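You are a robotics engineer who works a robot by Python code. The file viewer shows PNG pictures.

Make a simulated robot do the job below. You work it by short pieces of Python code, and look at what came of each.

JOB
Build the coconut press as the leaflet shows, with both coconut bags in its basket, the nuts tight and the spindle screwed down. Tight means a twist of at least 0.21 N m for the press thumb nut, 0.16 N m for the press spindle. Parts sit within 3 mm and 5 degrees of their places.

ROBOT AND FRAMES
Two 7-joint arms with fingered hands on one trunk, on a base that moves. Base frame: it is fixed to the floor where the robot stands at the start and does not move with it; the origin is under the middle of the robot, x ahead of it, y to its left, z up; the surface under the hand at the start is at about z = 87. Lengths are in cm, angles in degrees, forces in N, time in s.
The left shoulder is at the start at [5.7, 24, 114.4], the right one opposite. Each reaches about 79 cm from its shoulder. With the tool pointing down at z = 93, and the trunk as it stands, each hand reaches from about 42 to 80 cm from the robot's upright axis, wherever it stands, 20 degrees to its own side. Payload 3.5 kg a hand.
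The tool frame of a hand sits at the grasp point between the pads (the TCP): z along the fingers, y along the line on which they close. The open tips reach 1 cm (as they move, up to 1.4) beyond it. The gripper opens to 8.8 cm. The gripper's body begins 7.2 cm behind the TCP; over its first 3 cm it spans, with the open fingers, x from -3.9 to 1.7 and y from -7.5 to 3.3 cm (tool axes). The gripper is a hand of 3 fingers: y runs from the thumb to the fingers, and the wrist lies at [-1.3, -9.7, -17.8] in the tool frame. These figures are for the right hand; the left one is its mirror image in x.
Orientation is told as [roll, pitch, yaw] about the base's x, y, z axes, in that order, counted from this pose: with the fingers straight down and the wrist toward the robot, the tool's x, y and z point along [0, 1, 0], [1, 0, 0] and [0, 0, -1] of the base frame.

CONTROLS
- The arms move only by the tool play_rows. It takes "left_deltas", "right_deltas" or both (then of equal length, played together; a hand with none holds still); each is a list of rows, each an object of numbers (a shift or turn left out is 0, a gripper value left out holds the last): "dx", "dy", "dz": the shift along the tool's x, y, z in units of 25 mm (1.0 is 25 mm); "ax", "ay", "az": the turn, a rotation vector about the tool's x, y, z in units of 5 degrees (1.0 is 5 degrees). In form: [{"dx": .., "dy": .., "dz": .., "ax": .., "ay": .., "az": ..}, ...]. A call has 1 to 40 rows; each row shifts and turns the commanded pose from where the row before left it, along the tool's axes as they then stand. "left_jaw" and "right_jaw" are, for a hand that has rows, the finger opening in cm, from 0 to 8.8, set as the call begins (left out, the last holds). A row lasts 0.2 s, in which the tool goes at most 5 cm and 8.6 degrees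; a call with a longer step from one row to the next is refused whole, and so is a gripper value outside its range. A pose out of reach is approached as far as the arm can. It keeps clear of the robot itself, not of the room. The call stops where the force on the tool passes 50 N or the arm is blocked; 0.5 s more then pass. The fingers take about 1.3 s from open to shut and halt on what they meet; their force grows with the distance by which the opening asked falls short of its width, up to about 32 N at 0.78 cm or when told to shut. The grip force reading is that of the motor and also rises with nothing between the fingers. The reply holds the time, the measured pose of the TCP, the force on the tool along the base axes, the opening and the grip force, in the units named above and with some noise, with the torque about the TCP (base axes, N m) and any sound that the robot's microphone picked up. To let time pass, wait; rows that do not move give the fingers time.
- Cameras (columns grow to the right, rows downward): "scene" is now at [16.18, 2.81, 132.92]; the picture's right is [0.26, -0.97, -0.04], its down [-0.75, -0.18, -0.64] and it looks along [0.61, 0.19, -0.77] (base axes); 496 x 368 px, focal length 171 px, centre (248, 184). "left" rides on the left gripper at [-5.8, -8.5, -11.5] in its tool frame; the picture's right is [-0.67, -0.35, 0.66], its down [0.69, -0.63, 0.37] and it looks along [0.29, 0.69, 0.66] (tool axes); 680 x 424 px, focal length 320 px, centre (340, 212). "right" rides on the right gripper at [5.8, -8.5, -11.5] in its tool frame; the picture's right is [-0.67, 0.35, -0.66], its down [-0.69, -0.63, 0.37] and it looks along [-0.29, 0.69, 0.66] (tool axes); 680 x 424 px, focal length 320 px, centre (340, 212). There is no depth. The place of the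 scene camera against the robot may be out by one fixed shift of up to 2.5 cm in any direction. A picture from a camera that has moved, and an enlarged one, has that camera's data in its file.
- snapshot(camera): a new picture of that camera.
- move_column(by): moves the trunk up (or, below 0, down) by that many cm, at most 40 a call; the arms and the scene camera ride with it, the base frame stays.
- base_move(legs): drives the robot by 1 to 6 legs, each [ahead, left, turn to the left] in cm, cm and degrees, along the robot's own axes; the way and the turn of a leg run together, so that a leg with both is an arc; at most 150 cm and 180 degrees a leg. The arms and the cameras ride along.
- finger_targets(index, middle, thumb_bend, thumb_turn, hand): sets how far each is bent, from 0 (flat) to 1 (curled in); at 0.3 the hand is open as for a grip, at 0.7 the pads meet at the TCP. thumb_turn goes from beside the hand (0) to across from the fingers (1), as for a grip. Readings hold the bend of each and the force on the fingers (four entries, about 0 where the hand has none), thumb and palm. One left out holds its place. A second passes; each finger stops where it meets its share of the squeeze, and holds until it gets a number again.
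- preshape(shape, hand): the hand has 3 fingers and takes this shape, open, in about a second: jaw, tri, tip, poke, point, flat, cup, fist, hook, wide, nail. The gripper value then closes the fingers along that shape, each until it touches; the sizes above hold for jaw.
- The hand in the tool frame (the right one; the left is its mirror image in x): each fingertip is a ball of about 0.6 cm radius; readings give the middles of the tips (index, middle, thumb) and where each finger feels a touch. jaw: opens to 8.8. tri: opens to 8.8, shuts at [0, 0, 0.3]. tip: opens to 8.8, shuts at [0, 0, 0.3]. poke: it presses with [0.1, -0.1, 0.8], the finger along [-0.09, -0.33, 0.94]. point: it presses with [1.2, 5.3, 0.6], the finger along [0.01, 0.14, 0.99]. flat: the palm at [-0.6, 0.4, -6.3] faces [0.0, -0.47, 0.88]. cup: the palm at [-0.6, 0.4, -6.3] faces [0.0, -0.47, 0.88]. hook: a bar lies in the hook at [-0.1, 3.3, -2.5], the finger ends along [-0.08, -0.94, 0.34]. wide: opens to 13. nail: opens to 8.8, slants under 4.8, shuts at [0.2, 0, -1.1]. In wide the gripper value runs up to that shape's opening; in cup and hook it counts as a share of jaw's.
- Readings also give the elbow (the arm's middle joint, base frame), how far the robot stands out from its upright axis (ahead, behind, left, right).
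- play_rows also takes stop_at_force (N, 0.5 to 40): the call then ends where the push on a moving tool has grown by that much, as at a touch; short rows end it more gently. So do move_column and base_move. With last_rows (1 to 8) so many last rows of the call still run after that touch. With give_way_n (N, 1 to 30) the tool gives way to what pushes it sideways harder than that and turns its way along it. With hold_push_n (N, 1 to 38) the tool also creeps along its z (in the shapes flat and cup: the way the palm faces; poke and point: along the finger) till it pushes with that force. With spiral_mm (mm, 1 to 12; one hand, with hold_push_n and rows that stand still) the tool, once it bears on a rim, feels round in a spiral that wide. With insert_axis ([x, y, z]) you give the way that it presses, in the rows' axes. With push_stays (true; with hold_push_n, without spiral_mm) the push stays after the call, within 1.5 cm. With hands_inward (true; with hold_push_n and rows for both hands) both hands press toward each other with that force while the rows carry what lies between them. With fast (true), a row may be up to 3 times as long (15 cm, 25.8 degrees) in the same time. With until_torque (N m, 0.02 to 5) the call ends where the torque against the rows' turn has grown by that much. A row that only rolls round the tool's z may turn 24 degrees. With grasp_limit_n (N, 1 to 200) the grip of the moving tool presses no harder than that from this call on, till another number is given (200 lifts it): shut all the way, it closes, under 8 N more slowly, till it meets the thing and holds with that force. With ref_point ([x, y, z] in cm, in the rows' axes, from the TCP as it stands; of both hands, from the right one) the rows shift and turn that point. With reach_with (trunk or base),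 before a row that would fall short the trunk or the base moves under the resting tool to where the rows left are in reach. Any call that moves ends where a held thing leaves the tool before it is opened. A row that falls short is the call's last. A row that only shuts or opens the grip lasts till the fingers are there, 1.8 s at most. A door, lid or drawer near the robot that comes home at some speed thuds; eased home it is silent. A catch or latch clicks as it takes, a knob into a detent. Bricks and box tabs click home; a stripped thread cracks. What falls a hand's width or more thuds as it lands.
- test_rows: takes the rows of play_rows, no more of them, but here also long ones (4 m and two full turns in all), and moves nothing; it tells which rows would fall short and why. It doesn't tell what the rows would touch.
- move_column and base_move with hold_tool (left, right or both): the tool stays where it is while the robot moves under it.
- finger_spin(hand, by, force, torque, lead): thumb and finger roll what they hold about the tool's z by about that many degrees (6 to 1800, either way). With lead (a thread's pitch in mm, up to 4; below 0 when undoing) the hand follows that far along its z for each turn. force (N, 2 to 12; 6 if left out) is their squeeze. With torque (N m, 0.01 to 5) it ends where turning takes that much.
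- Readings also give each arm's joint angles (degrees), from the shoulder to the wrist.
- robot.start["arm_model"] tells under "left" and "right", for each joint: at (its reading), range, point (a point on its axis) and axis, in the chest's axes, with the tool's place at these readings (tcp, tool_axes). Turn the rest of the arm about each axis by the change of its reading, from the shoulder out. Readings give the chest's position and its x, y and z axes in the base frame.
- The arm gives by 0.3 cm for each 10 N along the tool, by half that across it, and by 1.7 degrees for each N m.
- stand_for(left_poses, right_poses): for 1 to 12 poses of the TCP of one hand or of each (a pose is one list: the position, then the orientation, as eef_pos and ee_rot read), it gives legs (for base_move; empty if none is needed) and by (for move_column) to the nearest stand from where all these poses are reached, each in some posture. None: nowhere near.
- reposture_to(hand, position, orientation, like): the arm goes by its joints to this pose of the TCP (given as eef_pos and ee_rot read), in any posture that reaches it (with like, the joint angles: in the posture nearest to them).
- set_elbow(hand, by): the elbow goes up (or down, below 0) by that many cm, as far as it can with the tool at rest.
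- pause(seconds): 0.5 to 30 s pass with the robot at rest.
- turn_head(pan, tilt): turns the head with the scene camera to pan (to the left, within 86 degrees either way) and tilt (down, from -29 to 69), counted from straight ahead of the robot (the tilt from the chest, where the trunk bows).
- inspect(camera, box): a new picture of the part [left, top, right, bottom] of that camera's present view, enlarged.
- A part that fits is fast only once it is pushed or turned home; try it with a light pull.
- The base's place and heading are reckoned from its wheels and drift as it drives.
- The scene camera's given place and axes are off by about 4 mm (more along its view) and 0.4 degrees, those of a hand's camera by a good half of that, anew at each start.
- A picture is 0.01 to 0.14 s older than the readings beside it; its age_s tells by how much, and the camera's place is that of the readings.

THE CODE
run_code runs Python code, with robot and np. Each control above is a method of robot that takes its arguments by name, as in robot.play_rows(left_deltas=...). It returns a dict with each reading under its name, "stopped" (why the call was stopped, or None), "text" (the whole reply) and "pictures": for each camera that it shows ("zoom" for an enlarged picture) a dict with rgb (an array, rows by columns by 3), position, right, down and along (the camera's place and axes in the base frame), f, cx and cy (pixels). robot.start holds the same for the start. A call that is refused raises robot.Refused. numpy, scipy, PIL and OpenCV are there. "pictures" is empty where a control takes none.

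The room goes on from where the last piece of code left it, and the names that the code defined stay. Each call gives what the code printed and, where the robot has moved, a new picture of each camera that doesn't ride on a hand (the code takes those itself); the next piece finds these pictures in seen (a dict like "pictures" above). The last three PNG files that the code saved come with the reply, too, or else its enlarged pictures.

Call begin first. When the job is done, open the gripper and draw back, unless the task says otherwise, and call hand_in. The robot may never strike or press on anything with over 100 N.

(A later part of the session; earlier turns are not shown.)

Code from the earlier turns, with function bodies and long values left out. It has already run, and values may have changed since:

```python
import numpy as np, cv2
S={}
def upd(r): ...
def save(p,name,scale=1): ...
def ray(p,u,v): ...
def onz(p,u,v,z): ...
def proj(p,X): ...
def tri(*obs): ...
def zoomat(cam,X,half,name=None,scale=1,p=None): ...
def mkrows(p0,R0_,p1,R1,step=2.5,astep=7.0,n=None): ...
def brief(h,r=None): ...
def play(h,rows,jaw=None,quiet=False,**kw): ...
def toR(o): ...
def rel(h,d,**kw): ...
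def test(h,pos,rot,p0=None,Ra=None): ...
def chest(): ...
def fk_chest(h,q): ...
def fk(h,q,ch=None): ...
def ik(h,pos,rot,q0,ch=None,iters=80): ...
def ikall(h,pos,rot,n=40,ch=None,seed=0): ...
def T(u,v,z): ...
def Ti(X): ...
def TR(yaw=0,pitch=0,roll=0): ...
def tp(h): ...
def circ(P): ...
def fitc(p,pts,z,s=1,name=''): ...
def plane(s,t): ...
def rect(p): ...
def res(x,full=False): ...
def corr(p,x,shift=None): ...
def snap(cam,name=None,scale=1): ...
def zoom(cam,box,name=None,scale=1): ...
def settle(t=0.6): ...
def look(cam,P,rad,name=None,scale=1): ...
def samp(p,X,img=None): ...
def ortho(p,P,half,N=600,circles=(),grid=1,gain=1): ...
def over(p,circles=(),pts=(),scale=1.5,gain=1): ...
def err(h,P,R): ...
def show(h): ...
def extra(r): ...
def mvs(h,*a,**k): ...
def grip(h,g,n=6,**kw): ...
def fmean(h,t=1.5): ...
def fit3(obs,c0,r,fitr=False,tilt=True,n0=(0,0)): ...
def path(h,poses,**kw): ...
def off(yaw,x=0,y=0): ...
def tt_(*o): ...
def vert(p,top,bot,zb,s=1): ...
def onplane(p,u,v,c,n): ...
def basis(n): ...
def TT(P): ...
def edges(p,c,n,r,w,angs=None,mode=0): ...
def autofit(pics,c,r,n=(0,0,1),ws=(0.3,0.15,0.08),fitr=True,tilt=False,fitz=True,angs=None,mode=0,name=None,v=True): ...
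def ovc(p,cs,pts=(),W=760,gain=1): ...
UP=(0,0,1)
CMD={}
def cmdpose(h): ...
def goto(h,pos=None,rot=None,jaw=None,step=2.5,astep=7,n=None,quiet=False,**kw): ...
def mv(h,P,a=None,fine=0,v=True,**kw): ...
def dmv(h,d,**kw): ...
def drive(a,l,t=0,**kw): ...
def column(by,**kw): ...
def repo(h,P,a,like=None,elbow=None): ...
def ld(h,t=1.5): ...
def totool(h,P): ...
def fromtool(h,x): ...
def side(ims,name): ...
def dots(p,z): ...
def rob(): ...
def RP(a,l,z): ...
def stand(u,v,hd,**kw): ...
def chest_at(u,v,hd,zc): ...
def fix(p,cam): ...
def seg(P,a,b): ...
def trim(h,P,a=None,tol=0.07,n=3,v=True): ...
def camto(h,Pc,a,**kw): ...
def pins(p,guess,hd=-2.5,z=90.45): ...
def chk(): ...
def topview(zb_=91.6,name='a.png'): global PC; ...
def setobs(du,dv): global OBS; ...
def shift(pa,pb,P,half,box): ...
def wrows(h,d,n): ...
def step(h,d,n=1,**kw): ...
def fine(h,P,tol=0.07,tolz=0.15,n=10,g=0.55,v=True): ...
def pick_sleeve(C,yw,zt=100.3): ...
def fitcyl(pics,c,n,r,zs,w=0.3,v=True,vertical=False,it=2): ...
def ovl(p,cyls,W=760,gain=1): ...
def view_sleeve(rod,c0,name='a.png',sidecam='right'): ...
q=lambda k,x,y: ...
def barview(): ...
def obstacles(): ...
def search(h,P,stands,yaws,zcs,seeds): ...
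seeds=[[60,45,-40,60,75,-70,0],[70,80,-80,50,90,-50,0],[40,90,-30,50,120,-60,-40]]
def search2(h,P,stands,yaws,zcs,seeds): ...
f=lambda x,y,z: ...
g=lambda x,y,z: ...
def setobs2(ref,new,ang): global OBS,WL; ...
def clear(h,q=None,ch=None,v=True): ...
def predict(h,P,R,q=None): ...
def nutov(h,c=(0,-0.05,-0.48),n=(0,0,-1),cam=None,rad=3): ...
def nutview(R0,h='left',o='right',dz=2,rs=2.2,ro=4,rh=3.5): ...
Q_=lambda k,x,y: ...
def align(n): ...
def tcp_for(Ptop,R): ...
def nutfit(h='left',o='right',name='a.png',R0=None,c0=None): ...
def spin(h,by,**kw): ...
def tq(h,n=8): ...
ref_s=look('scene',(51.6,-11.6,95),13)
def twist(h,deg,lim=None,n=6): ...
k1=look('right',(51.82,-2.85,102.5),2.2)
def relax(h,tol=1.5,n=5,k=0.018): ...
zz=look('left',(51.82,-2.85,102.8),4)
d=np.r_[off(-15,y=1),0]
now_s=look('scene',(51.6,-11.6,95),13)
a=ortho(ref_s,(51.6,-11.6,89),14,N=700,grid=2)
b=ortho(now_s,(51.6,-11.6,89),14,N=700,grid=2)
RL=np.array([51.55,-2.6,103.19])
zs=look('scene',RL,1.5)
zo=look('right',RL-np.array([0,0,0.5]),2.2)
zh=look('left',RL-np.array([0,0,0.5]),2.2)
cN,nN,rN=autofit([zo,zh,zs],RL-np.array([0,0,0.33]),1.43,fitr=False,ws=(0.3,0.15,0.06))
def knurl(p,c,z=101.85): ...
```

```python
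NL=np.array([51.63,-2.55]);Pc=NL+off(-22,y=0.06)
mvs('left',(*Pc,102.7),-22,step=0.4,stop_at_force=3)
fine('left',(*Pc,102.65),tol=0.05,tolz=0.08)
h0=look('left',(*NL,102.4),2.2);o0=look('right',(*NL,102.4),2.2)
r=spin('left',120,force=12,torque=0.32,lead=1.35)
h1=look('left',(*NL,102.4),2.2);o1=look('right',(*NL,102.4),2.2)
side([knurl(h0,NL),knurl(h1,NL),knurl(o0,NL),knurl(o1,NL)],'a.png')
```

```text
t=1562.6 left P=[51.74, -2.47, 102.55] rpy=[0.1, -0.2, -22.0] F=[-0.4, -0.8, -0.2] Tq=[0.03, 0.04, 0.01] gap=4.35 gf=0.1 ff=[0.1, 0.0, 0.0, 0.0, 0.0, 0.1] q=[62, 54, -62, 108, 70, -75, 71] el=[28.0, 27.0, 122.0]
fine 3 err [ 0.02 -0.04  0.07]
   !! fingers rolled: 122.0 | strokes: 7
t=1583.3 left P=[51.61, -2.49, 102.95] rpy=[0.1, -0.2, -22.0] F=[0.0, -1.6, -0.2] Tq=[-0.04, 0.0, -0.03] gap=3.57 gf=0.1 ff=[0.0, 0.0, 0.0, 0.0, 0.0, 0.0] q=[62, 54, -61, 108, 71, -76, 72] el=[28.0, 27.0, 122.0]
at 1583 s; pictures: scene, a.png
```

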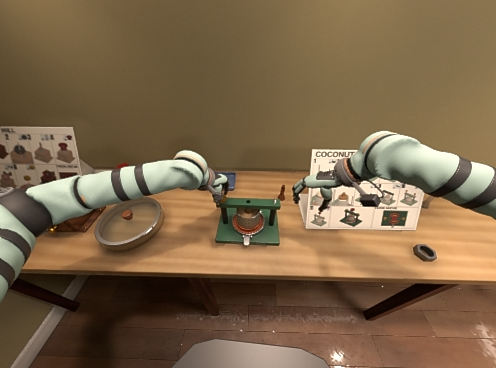

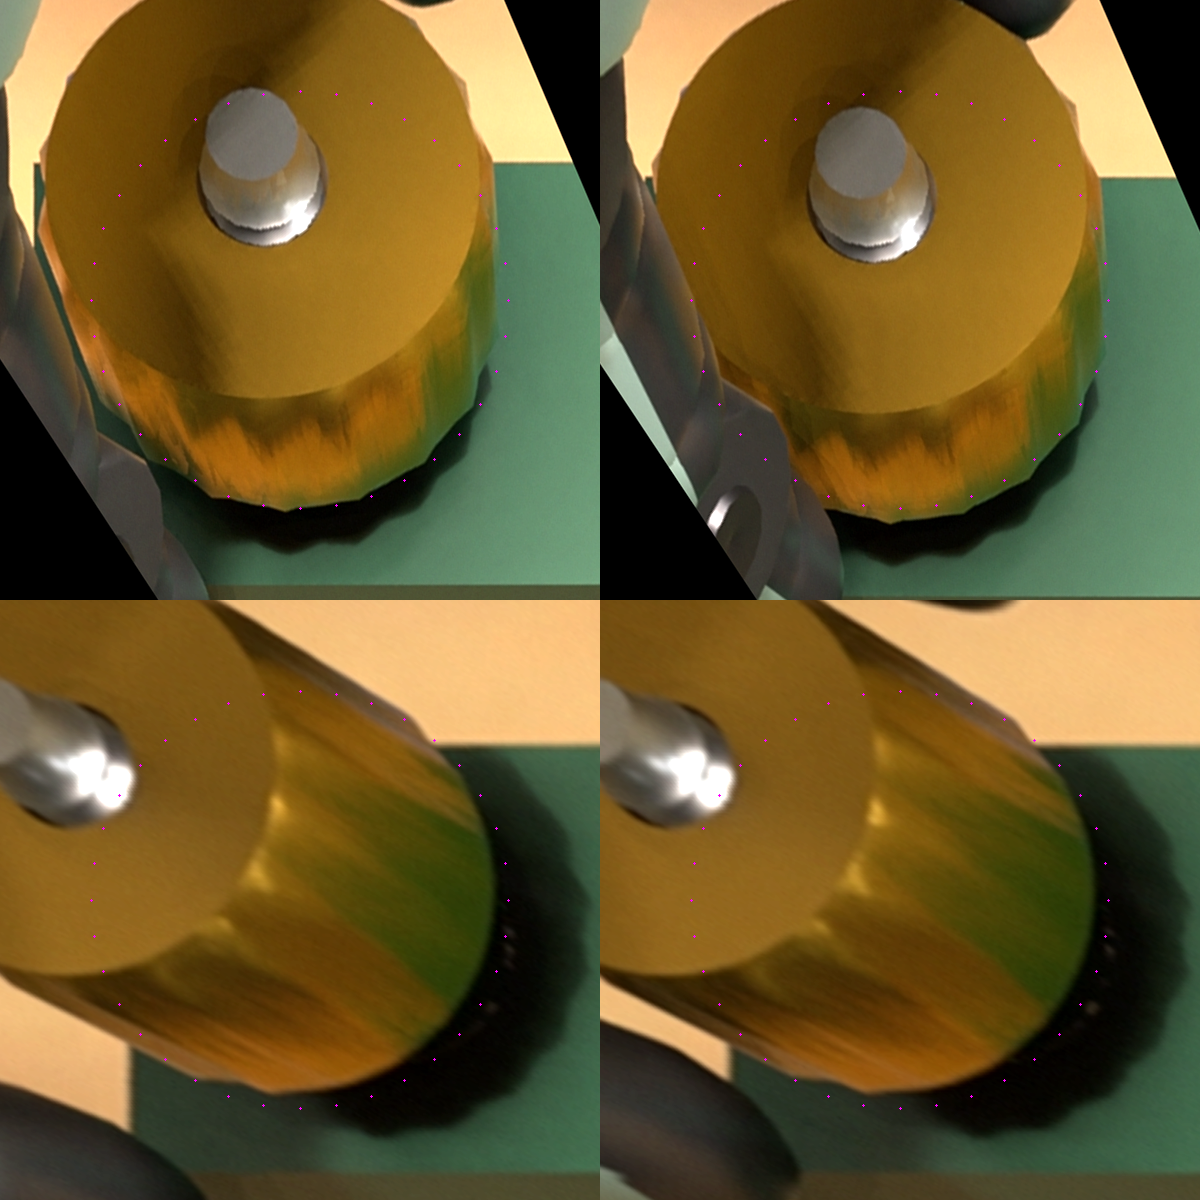

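```python
rr_=robot.snapshot(camera='right');print([k for k in rr_.keys()][:12])
grip('left',4.0,n=2)
mvs('left',(*(NL+off(-12,y=0.06)),102.62),-12,step=0.3)
fine('left',(*(NL+off(-12,y=0.06)),102.62),tol=0.05,tolz=0.08)
def quick_twist(h,N,lim,deg=18,rate=1.5,nread=2,openw=4.0):
    play(h,[{}],jaw=0,grasp_limit_n=N,quiet=True);print('grip Tz',Ti(S[h+'_ft_torque'])[2].round(3),'F',Ti(S[h+'_ft_force']).round(1),S[h+'_finger forces'],S[h+'_fingertips'])
    y0=tp(h)[1][2]
    r=play(h,[dict(az=rate/5)]*int(deg/rate),until_torque=lim,quiet=True);extra(r)
    out=[Ti(S[h+'_ft_torque'])[2]];print('turned',round(y0-tp(h)[1][2],1),'Tz',out[0].round(3),'F',Ti(S[h+'_ft_force']).round(1),S[h+'_finger forces'],S[h+'_fingertips'])
    for i in range(nread):
        settle(0.5);out.append(Ti(S[h+'_ft_torque'])[2]);print('   Tz',out[-1].round(3),'F',Ti(S[h+'_mean force']).round(1))
    play(h,[{}]*3,jaw=openw,quiet=True);CMD.pop(h,None);settle(0.5);show(h);return out
quick_twist('left',20,0.30)
o2=look('right',(*NL,102.4),2.2)
side([knurl(o1,NL),knurl(o2,NL)],'a.png')
```

```text
['stopped', 'text', 'taken', 'pictures']
t=1584.0 left P=[51.61, -2.49, 102.95] rpy=[0.1, -0.2, -22.0] F=[0.4, 0.3, -0.2] Tq=[-0.02, -0.02, 0.0] gap=3.93 gf=0.0 ff=[0.0, 0.1, 0.0, 0.0, 0.0, 0.1] q=[62, 54, -61, 108, 71, -76, 72] el=[28.0, 27.0, 122.0]
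   tips [[0.03, 2.49, 0.23], [0.79, -0.29, -3.87], [0.01, -2.71, 0.21]]
t=1585.4 left P=[51.79, -2.63, 102.63] rpy=[-0.1, 0.0, -12.1] F=[0.5, 1.1, -0.3] Tq=[-0.01, 0.0, -0.01] gap=3.93 gf=0.0 ff=[0.0, 0.0, 0.1, 0.0, 0.1, 0.0] q=[63, 52, -62, 108, 69, -84, 86] el=[29.0, 26.0, 121.0]
fine 3 err [ 0.03 -0.03 -0.05]
grip Tz 0.03 F [ 0.4 -0.8  0. ] [15.3, 0.0, 0.0, 0.0, 15.2, 0.0] [[0.01, 1.71, 0.22], [0.7, -0.25, -4.26], [-0.03, -1.9, 0.2]]
turned 17.9 Tz -0.08 F [  4.9 -20.3  -0.3] [17.3, 0.0, 0.1, 0.1, 8.9, 0.1] [[-0.12, 0.74, 0.12], [0.67, -0.3, -4.92], [-0.86, 0.42, -0.58]]
   Tz -0.06 F [  4.8 -21.1  -0.1]
   Tz -0.09 F [  2.5 -19.1   0.3]
t=1596.4 left P=[51.58, -3.29, 102.72] rpy=[-0.2, 0.0, -30.1] F=[-0.5, 0.2, -0.2] Tq=[-0.0, -0.01, -0.03] gap=4.17 gf=0.0 ff=[0.0, 0.0, 0.0, 0.1, 0.1, 0.1] q=[62, 54, -61, 106, 74, -70, 59] el=[28.0, 27.0, 121.0]
at 1596 s; pictures: scene, a.png
```

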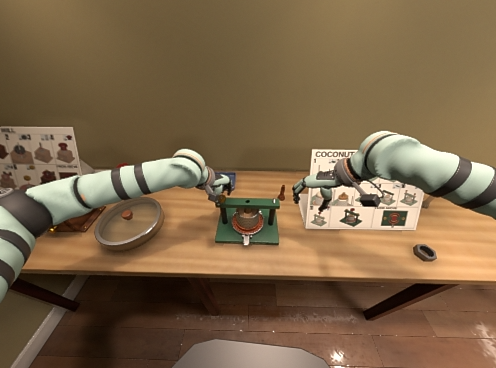

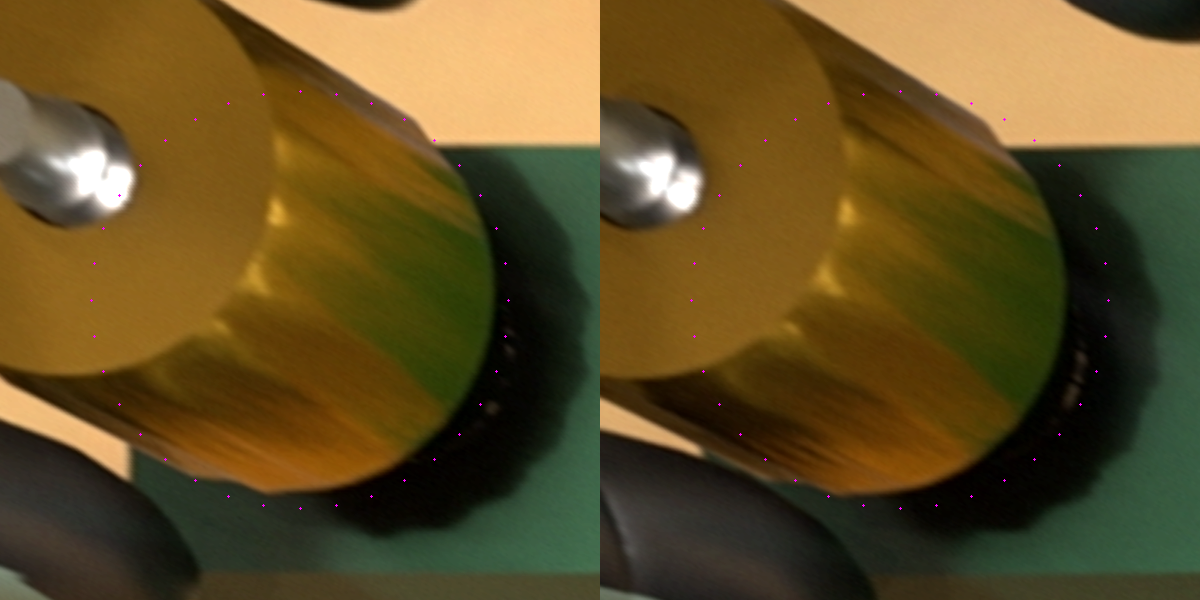

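```python
def find_nut(h,o,c0,name='b.png'):
    c0=np.array(c0,float)
    zs=look('scene',c0,1.5);zo=look(o,c0-np.array([0,0,0.3]),2.2);zh=look(h,c0-np.array([0,0,0.3]),2.2)
    cN,nN,rN=autofit([zo,zh,zs],c0,1.43,fitr=False,ws=(0.3,0.15,0.06))
    side([ovl(p,[(cN,UP,rN,0,0)],gain=1.5) for p in (zo,zh,zs)],name);return cN
mvs('left',(51.6,-2.9,106),-22,step=0.5)
cN=find_nut('left','right',(51.6,-2.35,102.88));NL=cN[:2]
Pc=NL+off(-22,y=0.06)
mvs('left',(*Pc,102.7),-22,step=0.4,stop_at_force=3)
fine('left',(*Pc,102.6),tol=0.05,tolz=0.08)
o0=look('right',(*NL,102.4),2.2)
r=spin('left',400,force=12,torque=0.3,lead=0.5)
o1=look('right',(*NL,102.4),2.2)
side([knurl(o0,NL),knurl(o1,NL)],'a.png')
```

```text
t=1598.7 left P=[51.73, -2.29, 105.92] rpy=[0.2, 0.2, -22.2] F=[-0.4, 0.1, 0.2] Tq=[0.0, 0.0, 0.0] gap=4.17 gf=0.0 ff=[0.1, 0.0, 0.0, 0.0, 0.1, 0.0] q=[65, 56, -60, 109, 76, -78, 71] el=[28.0, 27.0, 123.0]
fit c [ 51.48  -2.38 102.86] n [0. 0. 1.] dia 2.86 inl 142 / 208
t=1601.4 left P=[51.71, -1.51, 102.59] rpy=[0.2, 0.2, -22.2] F=[0.8, 0.0, -0.8] Tq=[0.02, -0.02, -0.03] gap=4.17 gf=0.0 ff=[0.0, 0.0, 0.0, 0.0, 0.0, 0.0] q=[61, 56, -61, 108, 71, -74, 70] el=[28.0, 28.0, 121.0]
fine 4 err [ 0.04 -0.01  0.03]
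   !! fingers rolled: 400.0 | strokes: 11
t=1652.1 left P=[50.62, -1.93, 102.93] rpy=[-0.3, -0.3, -104.1] F=[0.2, 0.2, 0.4] Tq=[-0.04, 0.0, 0.02] gap=5.82 gf=0.0 ff=[0.1, 0.0, 0.0, 0.0, 0.1, 0.0] q=[63, 46, -53, 76, 135, -92, -39] el=[30.0, 23.0, 120.0]
at 1652 s; pictures: scene, b.png, a.png
```

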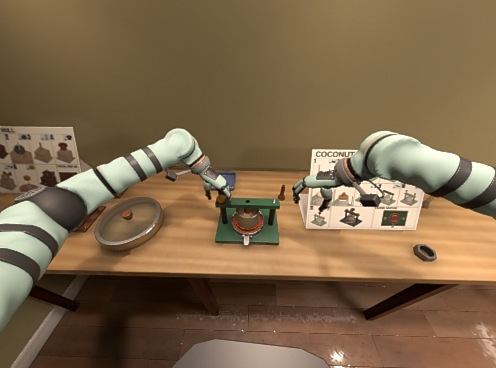

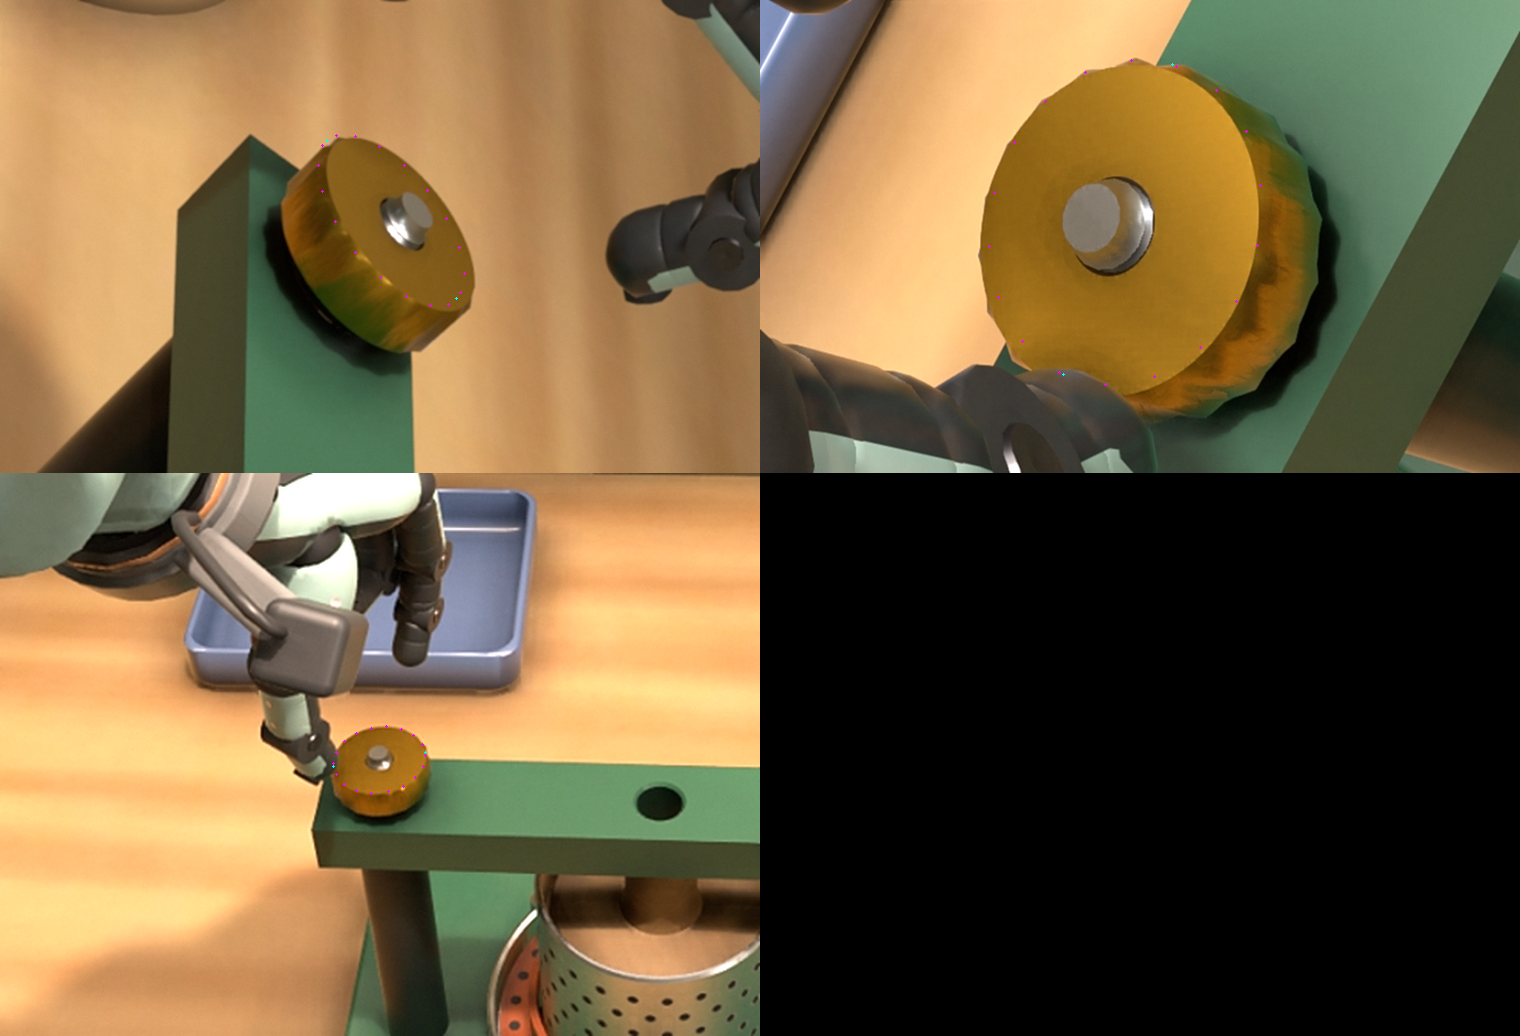

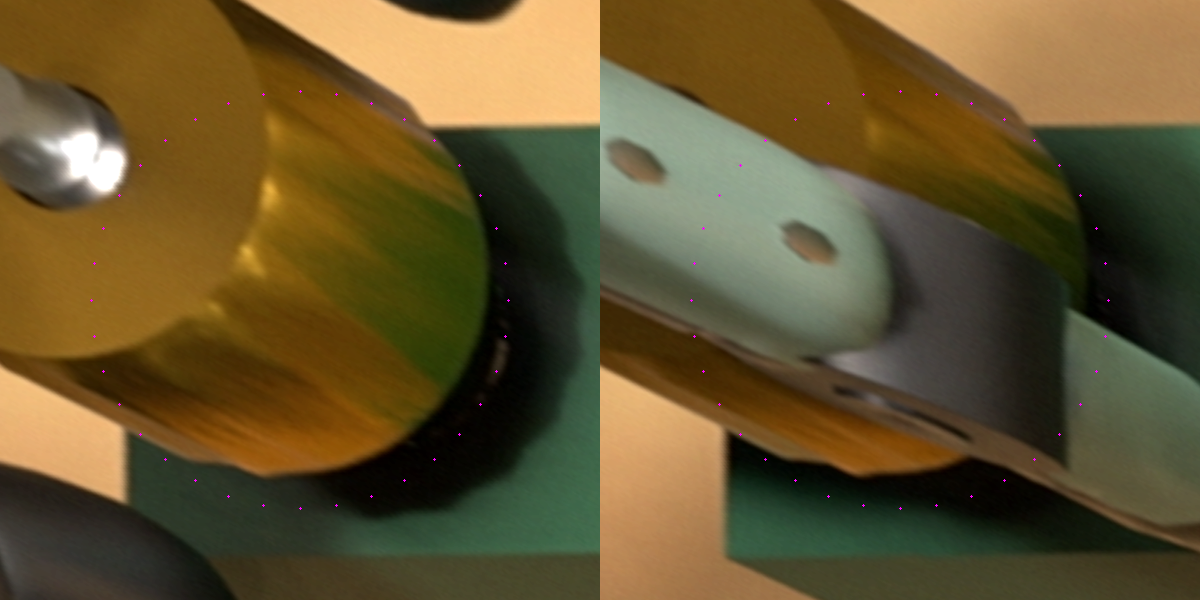

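```python
step('left',(0,0,4),6,stop_at_force=4);settle(0.5)
mvs('left',(51.6,-2.4,107),-60)
mvs('left',(51.6,-2.4,106.5),-22)
fine('left',(51.6,-2.4,106),tol=0.15,tolz=0.3)
grip('left',4.0,n=3)
nutview((51.6,-2.35,103.2),dz=0,rs=1.5,ro=2.2,rh=2.2)
```

```text
t=1657.0 left P=[51.71, -2.26, 106.98] rpy=[-0.1, -0.1, -60.1] F=[-0.1, -0.4, -0.5] Tq=[-0.01, -0.04, 0.0] gap=5.82 gf=0.0 ff=[0.0, 0.0, 0.0, 0.0, 0.0, 0.0] q=[64, 57, -56, 98, 105, -67, 10] el=[28.0, 28.0, 124.0]
t=1659.1 left P=[51.74, -2.38, 106.56] rpy=[-0.1, -0.4, -22.3] F=[-0.3, 0.6, 0.0] Tq=[-0.01, -0.01, 0.01] gap=5.82 gf=0.1 ff=[0.1, 0.0, 0.0, 0.0, 0.0, 0.1] q=[68, 58, -63, 109, 77, -76, 72] el=[29.0, 27.0, 125.0]
fine 3 err [ 0.01  0.06 -0.04]
t=1663.5 left P=[51.6, -2.45, 106.04] rpy=[-0.1, -0.4, -22.5] F=[-0.5, -0.7, -0.1] Tq=[-0.01, -0.01, -0.03] gap=3.91 gf=0.1 ff=[0.1, 0.0, 0.0, 0.1, 0.0, 0.1] q=[67, 57, -63, 110, 76, -76, 72] el=[29.0, 28.0, 124.0]
   tips [[-0.04, 2.52, 0.37], [0.76, -0.31, -3.91], [0.0, -2.57, 0.24]]
at 1664 s; pictures: scene, a.png
```

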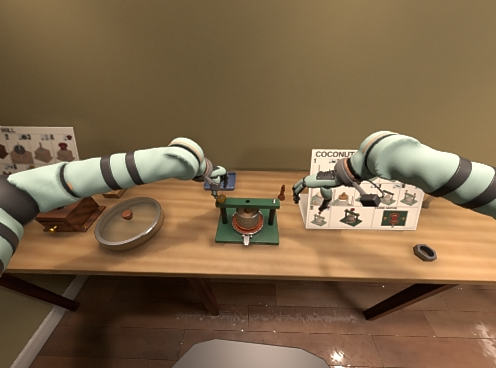

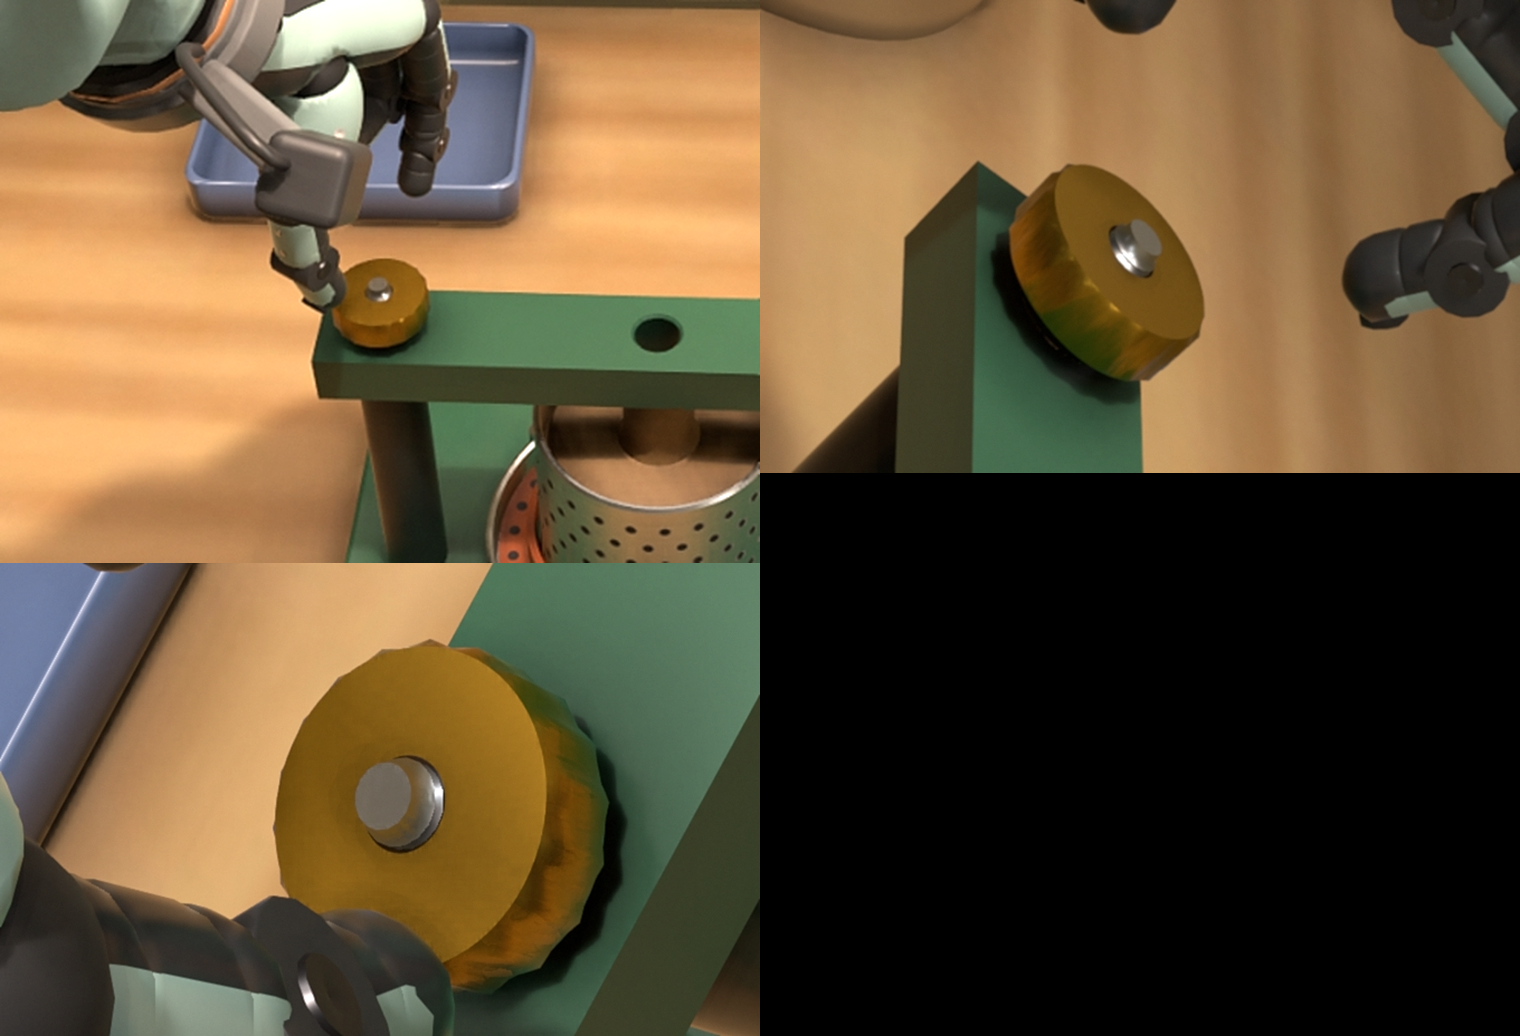

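```python
rt=tt_(Q_('s',377,284),Q_('o',385,237),Q_('h',383,232));print(rt)
NL=rt[0][:2];Pc=NL+off(-22,y=0.06)
def centre(h,P,yaw):
    mvs(h,P,yaw,step=0.4,stop_at_force=4,v=False);fine(h,P,tol=0.05,tolz=0.08)
centre('left',(*Pc,102.6),-22)
oo=[look('right',(*NL,102.4),2.2)]
for tq_ in (0.18,0.22,0.25):
    print('limit',tq_);r=spin('left',25,force=12,torque=tq_)
    oo.append(look('right',(*NL,102.4),2.2))
    fine('left',(*Pc,102.6),tol=0.08,tolz=0.12)
side([knurl(o,NL) for o in oo],'a.png')
```

```text
(array([ 51.55,  -2.33, 103.14]), [0.02, 0.11, 0.09])
fine 6 err [ 0.03 -0.03  0.06]
limit 0.18
   !! fingers rolled: 23.0 | strokes: 2
t=1679.6 left P=[51.62, -2.33, 102.51] rpy=[-0.2, -0.5, -22.0] F=[-0.1, -0.2, 0.2] Tq=[0.01, -0.01, 0.03] gap=3.5 gf=0.0 ff=[0.1, 0.0, 0.0, 0.0, 0.1, 0.0] q=[63, 56, -64, 108, 70, -73, 72] el=[29.0, 28.0, 122.0]
fine 0 err [-0.02 -0.02  0.09]
limit 0.22
   !! fingers rolled: 26.0 | strokes: 3
t=1689.4 left P=[51.62, -2.33, 102.51] rpy=[-0.2, -0.5, -22.0] F=[0.2, -0.1, 0.9] Tq=[-0.02, -0.02, 0.0] gap=3.66 gf=0.0 ff=[0.1, 0.0, 0.0, 0.1, 0.0, 0.0] q=[63, 56, -64, 108, 70, -73, 72] el=[29.0, 28.0, 122.0]
fine 0 err [-0.02 -0.02  0.09]
limit 0.25
   !! fingers rolled: 25.0 | strokes: 3
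t=1699.2 left P=[51.62, -2.33, 102.51] rpy=[-0.2, -0.5, -22.0] F=[0.1, 0.4, 0.2] Tq=[0.03, -0.0, 0.02] gap=3.42 gf=0.2 ff=[0.0, 0.1, 0.1, 0.0, 0.0, 0.1] q=[63, 56, -64, 108, 70, -73, 72] el=[29.0, 28.0, 122.0]
fine 0 err [-0.02 -0.02  0.09]
at 1699 s; pictures: scene, a.png
```

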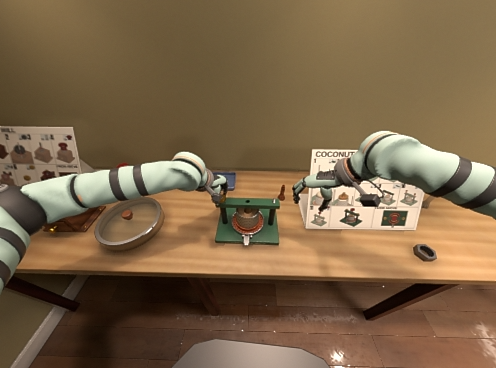

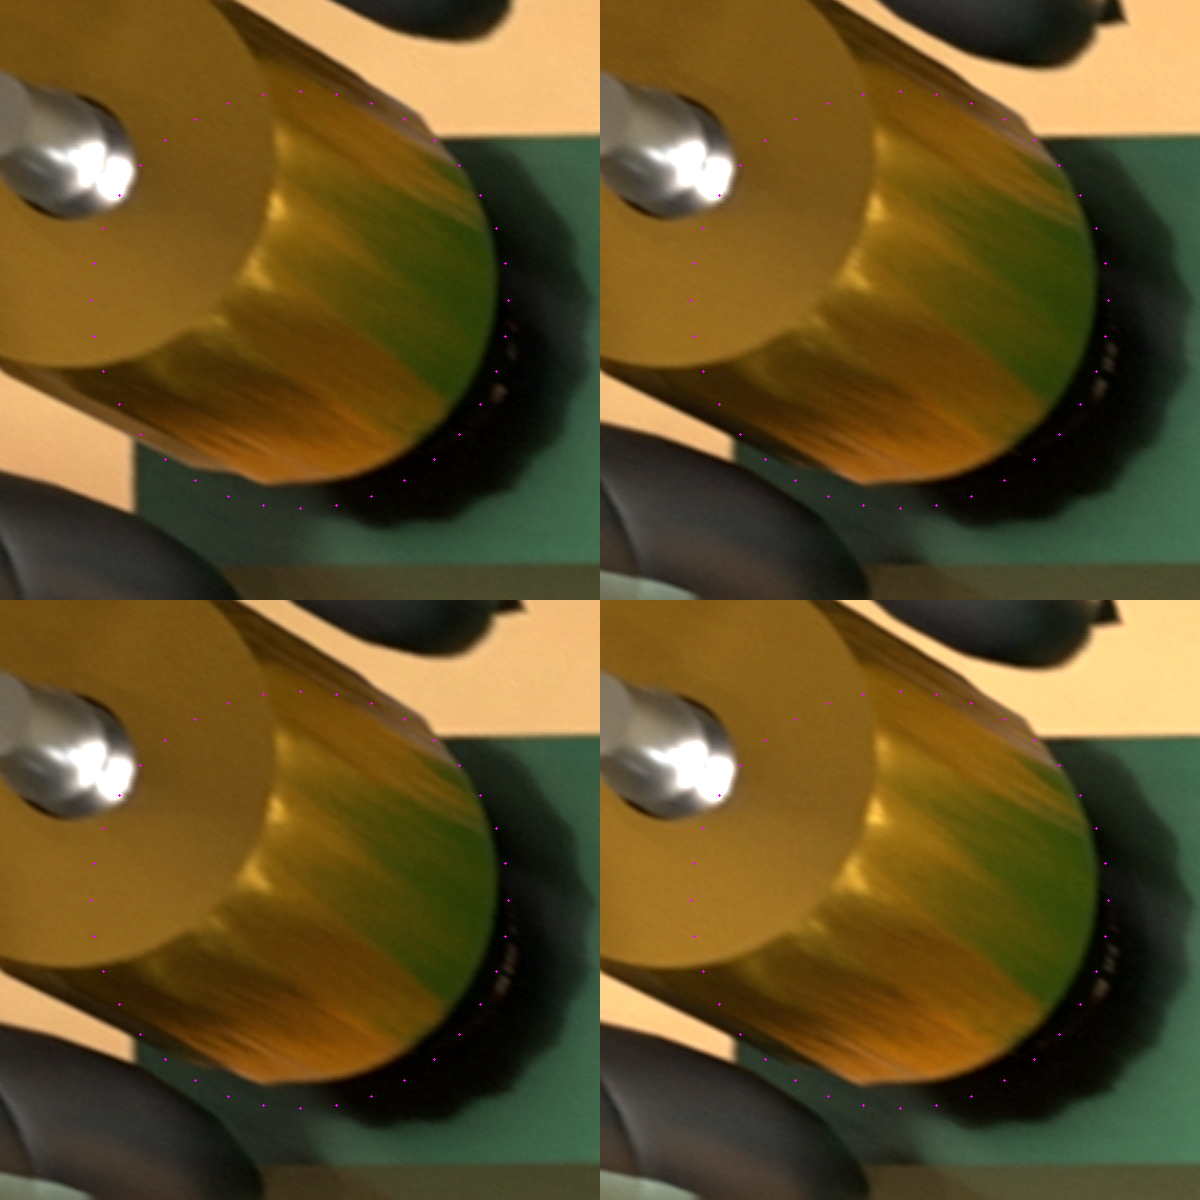

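```python
grip('left',4.4,n=2)
mvs('left',(51.6,-2.4,110),-22,step=0.8)
mvs('left',(48,6,124),-15)
mvs('right',(44,-34,124),20)
p=snap('scene');save(p,'a.png',3)
setobs2(np.array([66.5,-33.7]),np.array([66.6,-32.3]),2.3)
r2=search2('right',(82.6,-70.2,88.1),[(u,v,hd) for u in (6,8) for v in (-80,-85,-90,-95) for hd in (45,55,65)],(50,60),(120,124),seeds)
for x in r2[:16]: print(x)
```

```text
t=1700.2 left P=[51.62, -2.33, 102.51] rpy=[-0.2, -0.5, -22.0] F=[0.1, 0.6, 0.1] Tq=[0.01, 0.03, 0.01] gap=4.2 gf=0.1 ff=[0.1, 0.0, 0.0, 0.0, 0.0, 0.1] q=[63, 56, -64, 108, 70, -73, 72] el=[29.0, 28.0, 122.0]
   tips [[0.02, 2.8, 0.23], [0.71, -0.35, -4.04], [0.1, -2.82, 0.2]]
t=1703.2 left P=[51.58, -2.41, 109.96] rpy=[0.0, 0.1, -22.0] F=[-0.3, -0.4, -0.7] Tq=[-0.03, 0.0, 0.0] gap=4.2 gf=0.1 ff=[0.1, 0.0, 0.0, 0.0, 0.1, 0.0] q=[72, 59, -62, 110, 83, -80, 72] el=[29.0, 28.0, 127.0]
t=1705.6 left P=[48.13, 6.02, 124.16] rpy=[0.0, 0.1, -15.3] F=[1.2, 0.3, 0.0] Tq=[0.01, -0.0, -0.02] gap=4.2 gf=0.0 ff=[0.0, 0.0, 0.1, 0.1, 0.0, 0.0] q=[84, 78, -55, 115, 109, -90, 72] el=[23.0, 32.0, 135.0]
t=1708.0 right P=[43.92, -33.97, 123.92] rpy=[0.0, 0.0, 20.1] F=[-0.4, 0.6, -0.2] Tq=[-0.0, -0.03, 0.0] gap=4.97 gf=0.1 ff=[0.1, 0.1, 0.0, 0.0, 0.0, 0.0] q=[85, 77, -56, 120, 110, -88, 70] el=[20.0, -62.0, 135.0]
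(7.1, 49, (6, -95, 65), 120, 60, [42, 71, -44, 51, 105, -46, -2], [59.0, -99.0, 113.0], [(7.1, 'cam', 'leaflet'), (7.4, 'fore', 'leaflet'), (8.1, 'cam', 'strut')])
(7.0, 51, (8, -90, 55), 120, 60, [58, 70, -71, 57, 113, -38, -2], [60.0, -99.0, 116.0], [(7.0, 'cam', 'leaflet'), (7.3, 'fore', 'leaflet'), (7.8, 'cam', 'strut')])
(6.9, 57, (6, -90, 65), 120, 60, [26, 71, -22, 59, 99, -52, -1], [58.0, -99.0, 111.0], [(6.9, 'cam', 'leaflet'), (7.2, 'fore', 'leaflet'), (7.5, 'cam', 'strut')])
(6.9, 61, (8, -85, 55), 120, 60, [40, 73, -44, 64, 103, -45, 0], [60.0, -99.0, 113.0], [(6.9, 'cam', 'leaflet'), (7.3, 'fore', 'leaflet'), (8.0, 'cam', 'strut')])
(6.9, 65, (8, -90, 65), 120, 60, [22, 74, -22, 67, 95, -50, 6], [61.0, -101.0, 112.0], [(6.9, 'cam', 'leaflet'), (7.7, 'fore', 'leaflet'), (7.8, 'cam', 'strut')])
(6.9, 57, (8, -90, 65), 124, 60, [31, 74, -45, 59, 105, -37, -3], [61.0, -99.0, 117.0], [(6.9, 'cam', 'leaflet'), (7.1, 'fore', 'leaflet'), (7.9, 'cam', 'strut')])
(6.8, 55, (8, -80, 45), 120, 60, [43, 57, -28, 57, 93, -61, -5], [56.0, -97.0, 109.0], [(6.8, 'fore', 'leaflet'), (6.9, 'cam', 'leaflet'), (7.4, 'fore', 'cones')])
(6.8, 43, (8, -95, 55), 120, 60, [55, 56, -47, 45, 97, -51, 0], [59.0, -99.0, 111.0], [(6.8, 'cam', 'leaflet'), (7.1, 'fore', 'leaflet'), (7.4, 'cam', 'strut')])
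(6.8, 48, (8, -85, 45), 120, 60, [63, 60, -69, 50, 115, -43, -9], [58.0, -98.0, 115.0], [(6.8, 'fore', 'leaflet'), (6.9, 'cam', 'leaflet'), (8.0, 'cam', 'strut')])
(6.8, 62, (8, -85, 55), 120, 60, [33, 66, -25, 64, 93, -56, 1], [59.0, -99.0, 110.0], [(6.8, 'cam', 'leaflet'), (7.3, 'fore', 'leaflet'), (7.8, 'cam', 'strut')])
(6.8, 51, (8, -85, 65), 120, 60, [20, 88, -40, 73, 113, -33, -4], [61.0, -99.0, 118.0], [(6.8, 'cam', 'leaflet'), (7.0, 'fore', 'leaflet'), (7.7, 'cam', 'strut')])
(6.8, 58, (8, -95, 65), 120, 60, [40, 74, -46, 60, 101, -43, 6], [61.0, -101.0, 114.0], [(6.8, 'cam', 'leaflet'), (7.5, 'cam', 'strut'), (7.5, 'fore', 'leaflet')])
(6.7, 43, (8, -95, 55), 120, 60, [51, 52, -29, 45, 86, -58, 1], [58.0, -99.0, 110.0], [(6.7, 'cam', 'leaflet'), (7.2, 'fore', 'leaflet'), (7.9, 'cam', 'strut')])
(6.7, 53, (6, -85, 55), 120, 60, [37, 63, -25, 55, 96, -57, -5], [57.0, -97.0, 110.0], [(6.7, 'fore', 'leaflet'), (6.9, 'cam', 'leaflet'), (7.5, 'cam', 'strut')])
(6.7, 59, (6, -85, 65), 120, 60, [15, 77, -18, 65, 105, -48, -5], [58.0, -98.0, 113.0], [(6.7, 'cam', 'leaflet'), (6.8, 'fore', 'leaflet'), (7.6, 'cam', 'strut')])
(6.7, 45, (6, -90, 55), 120, 60, [46, 57, -27, 47, 92, -58, -5], [57.0, -97.0, 110.0], [(6.7, 'cam', 'leaflet'), (6.7, 'fore', 'leaflet'), (7.7, 'cam', 'strut')])
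at 1708 s; pictures: scene, a.png
```

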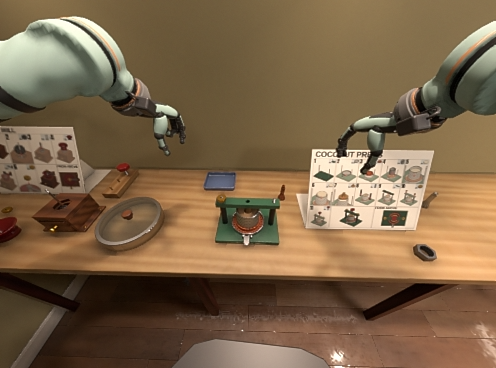

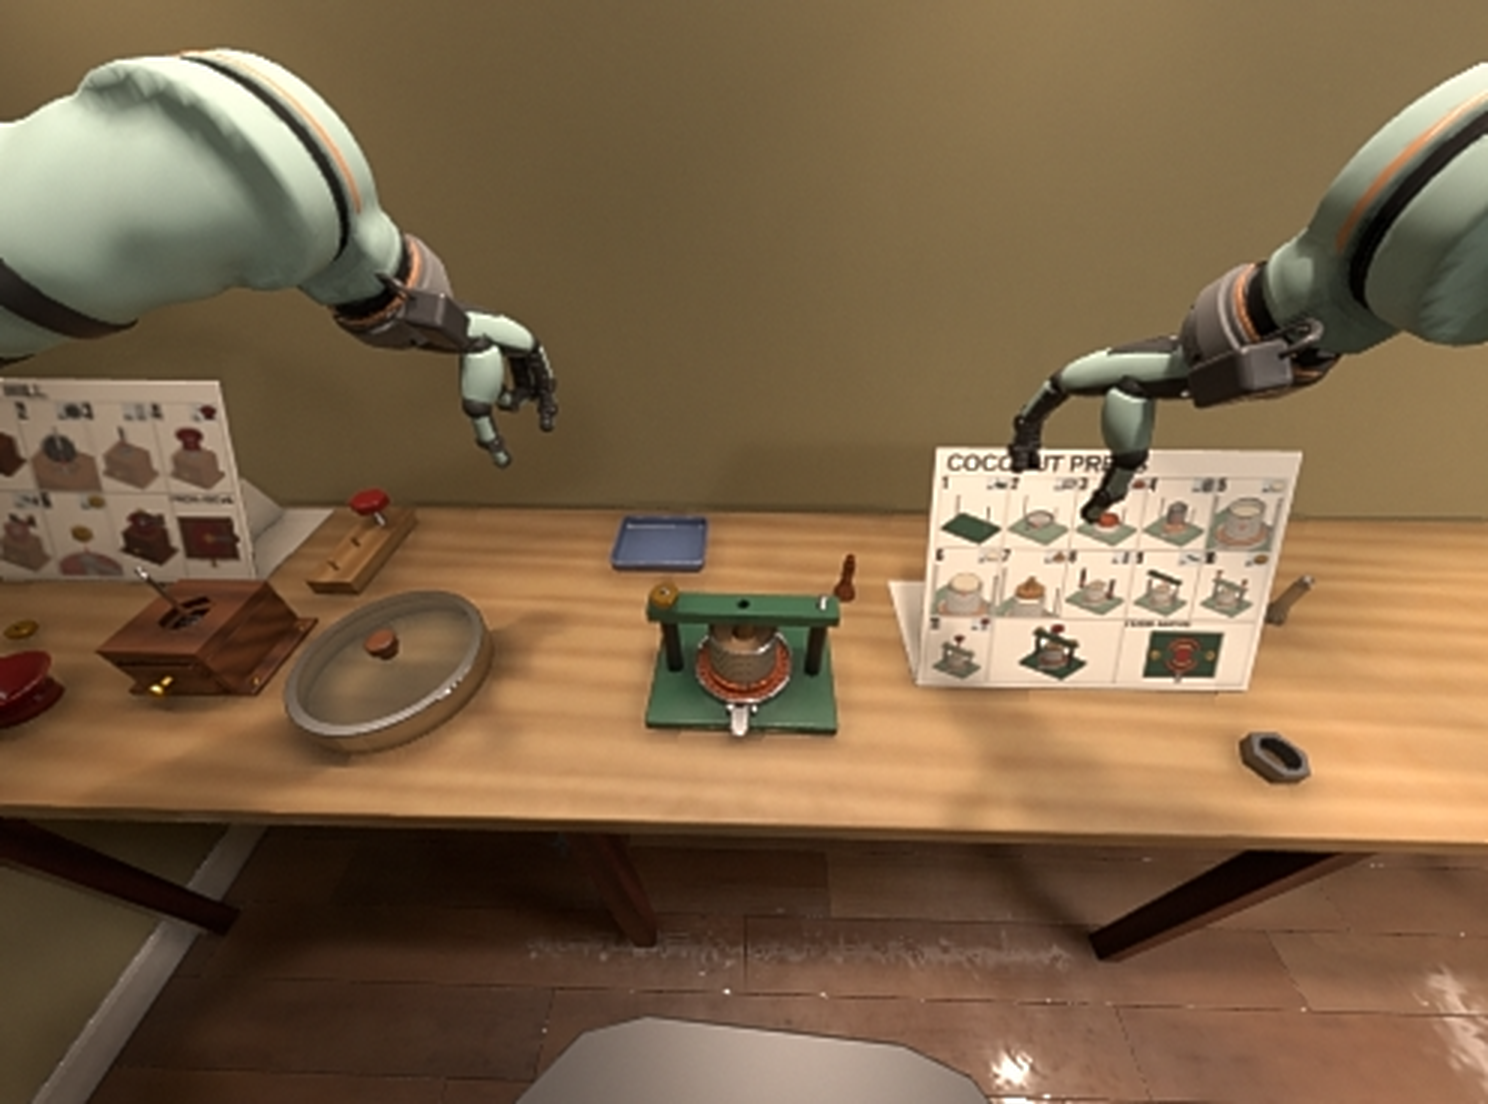

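```python
upd(robot.preshape(shape='tip',hand='right'))
stand(0,-84,58)
stand(7.5,-85,58)
upd(robot.turn_head(pan=-45,tilt=35));settle(0.6)
column(-5.5);show('left');show('right')
p=snap('scene','a.png',3)
```

```text
robot (array([  0.31650371, -83.16736575]), 57.900000000000006) stop None
robot (array([  8.02959054, -85.45332103]), 58.0) stop None
chest [  7.2 -85.7 121.3] [-28.9, 16.6]
t=1722.0 left P=[14.03, -33.6, 118.71] rpy=[0.1, 0.1, 44.6] F=[-0.4, 0.8, 0.4] Tq=[0.01, -0.01, -0.02] gap=4.21 gf=0.0 ff=[0.1, 0.0, 0.1, 0.1, 0.0, 0.1] q=[87, 81, -56, 118, 110, -90, 74] el=[-22.0, -42.0, 130.0]
t=1722.0 right P=[46.55, -57.35, 118.3] rpy=[-0.2, -0.1, 80.0] F=[-0.1, -0.4, -0.5] Tq=[-0.01, -0.02, 0.04] gap=8.74 gf=0.2 ff=[0.0, 0.0, 0.0, 0.1, 0.0, 0.0] q=[89, 80, -56, 123, 111, -87, 72] el=[60.0, -92.0, 130.0]
at 1722 s; pictures: scene, a.png
```

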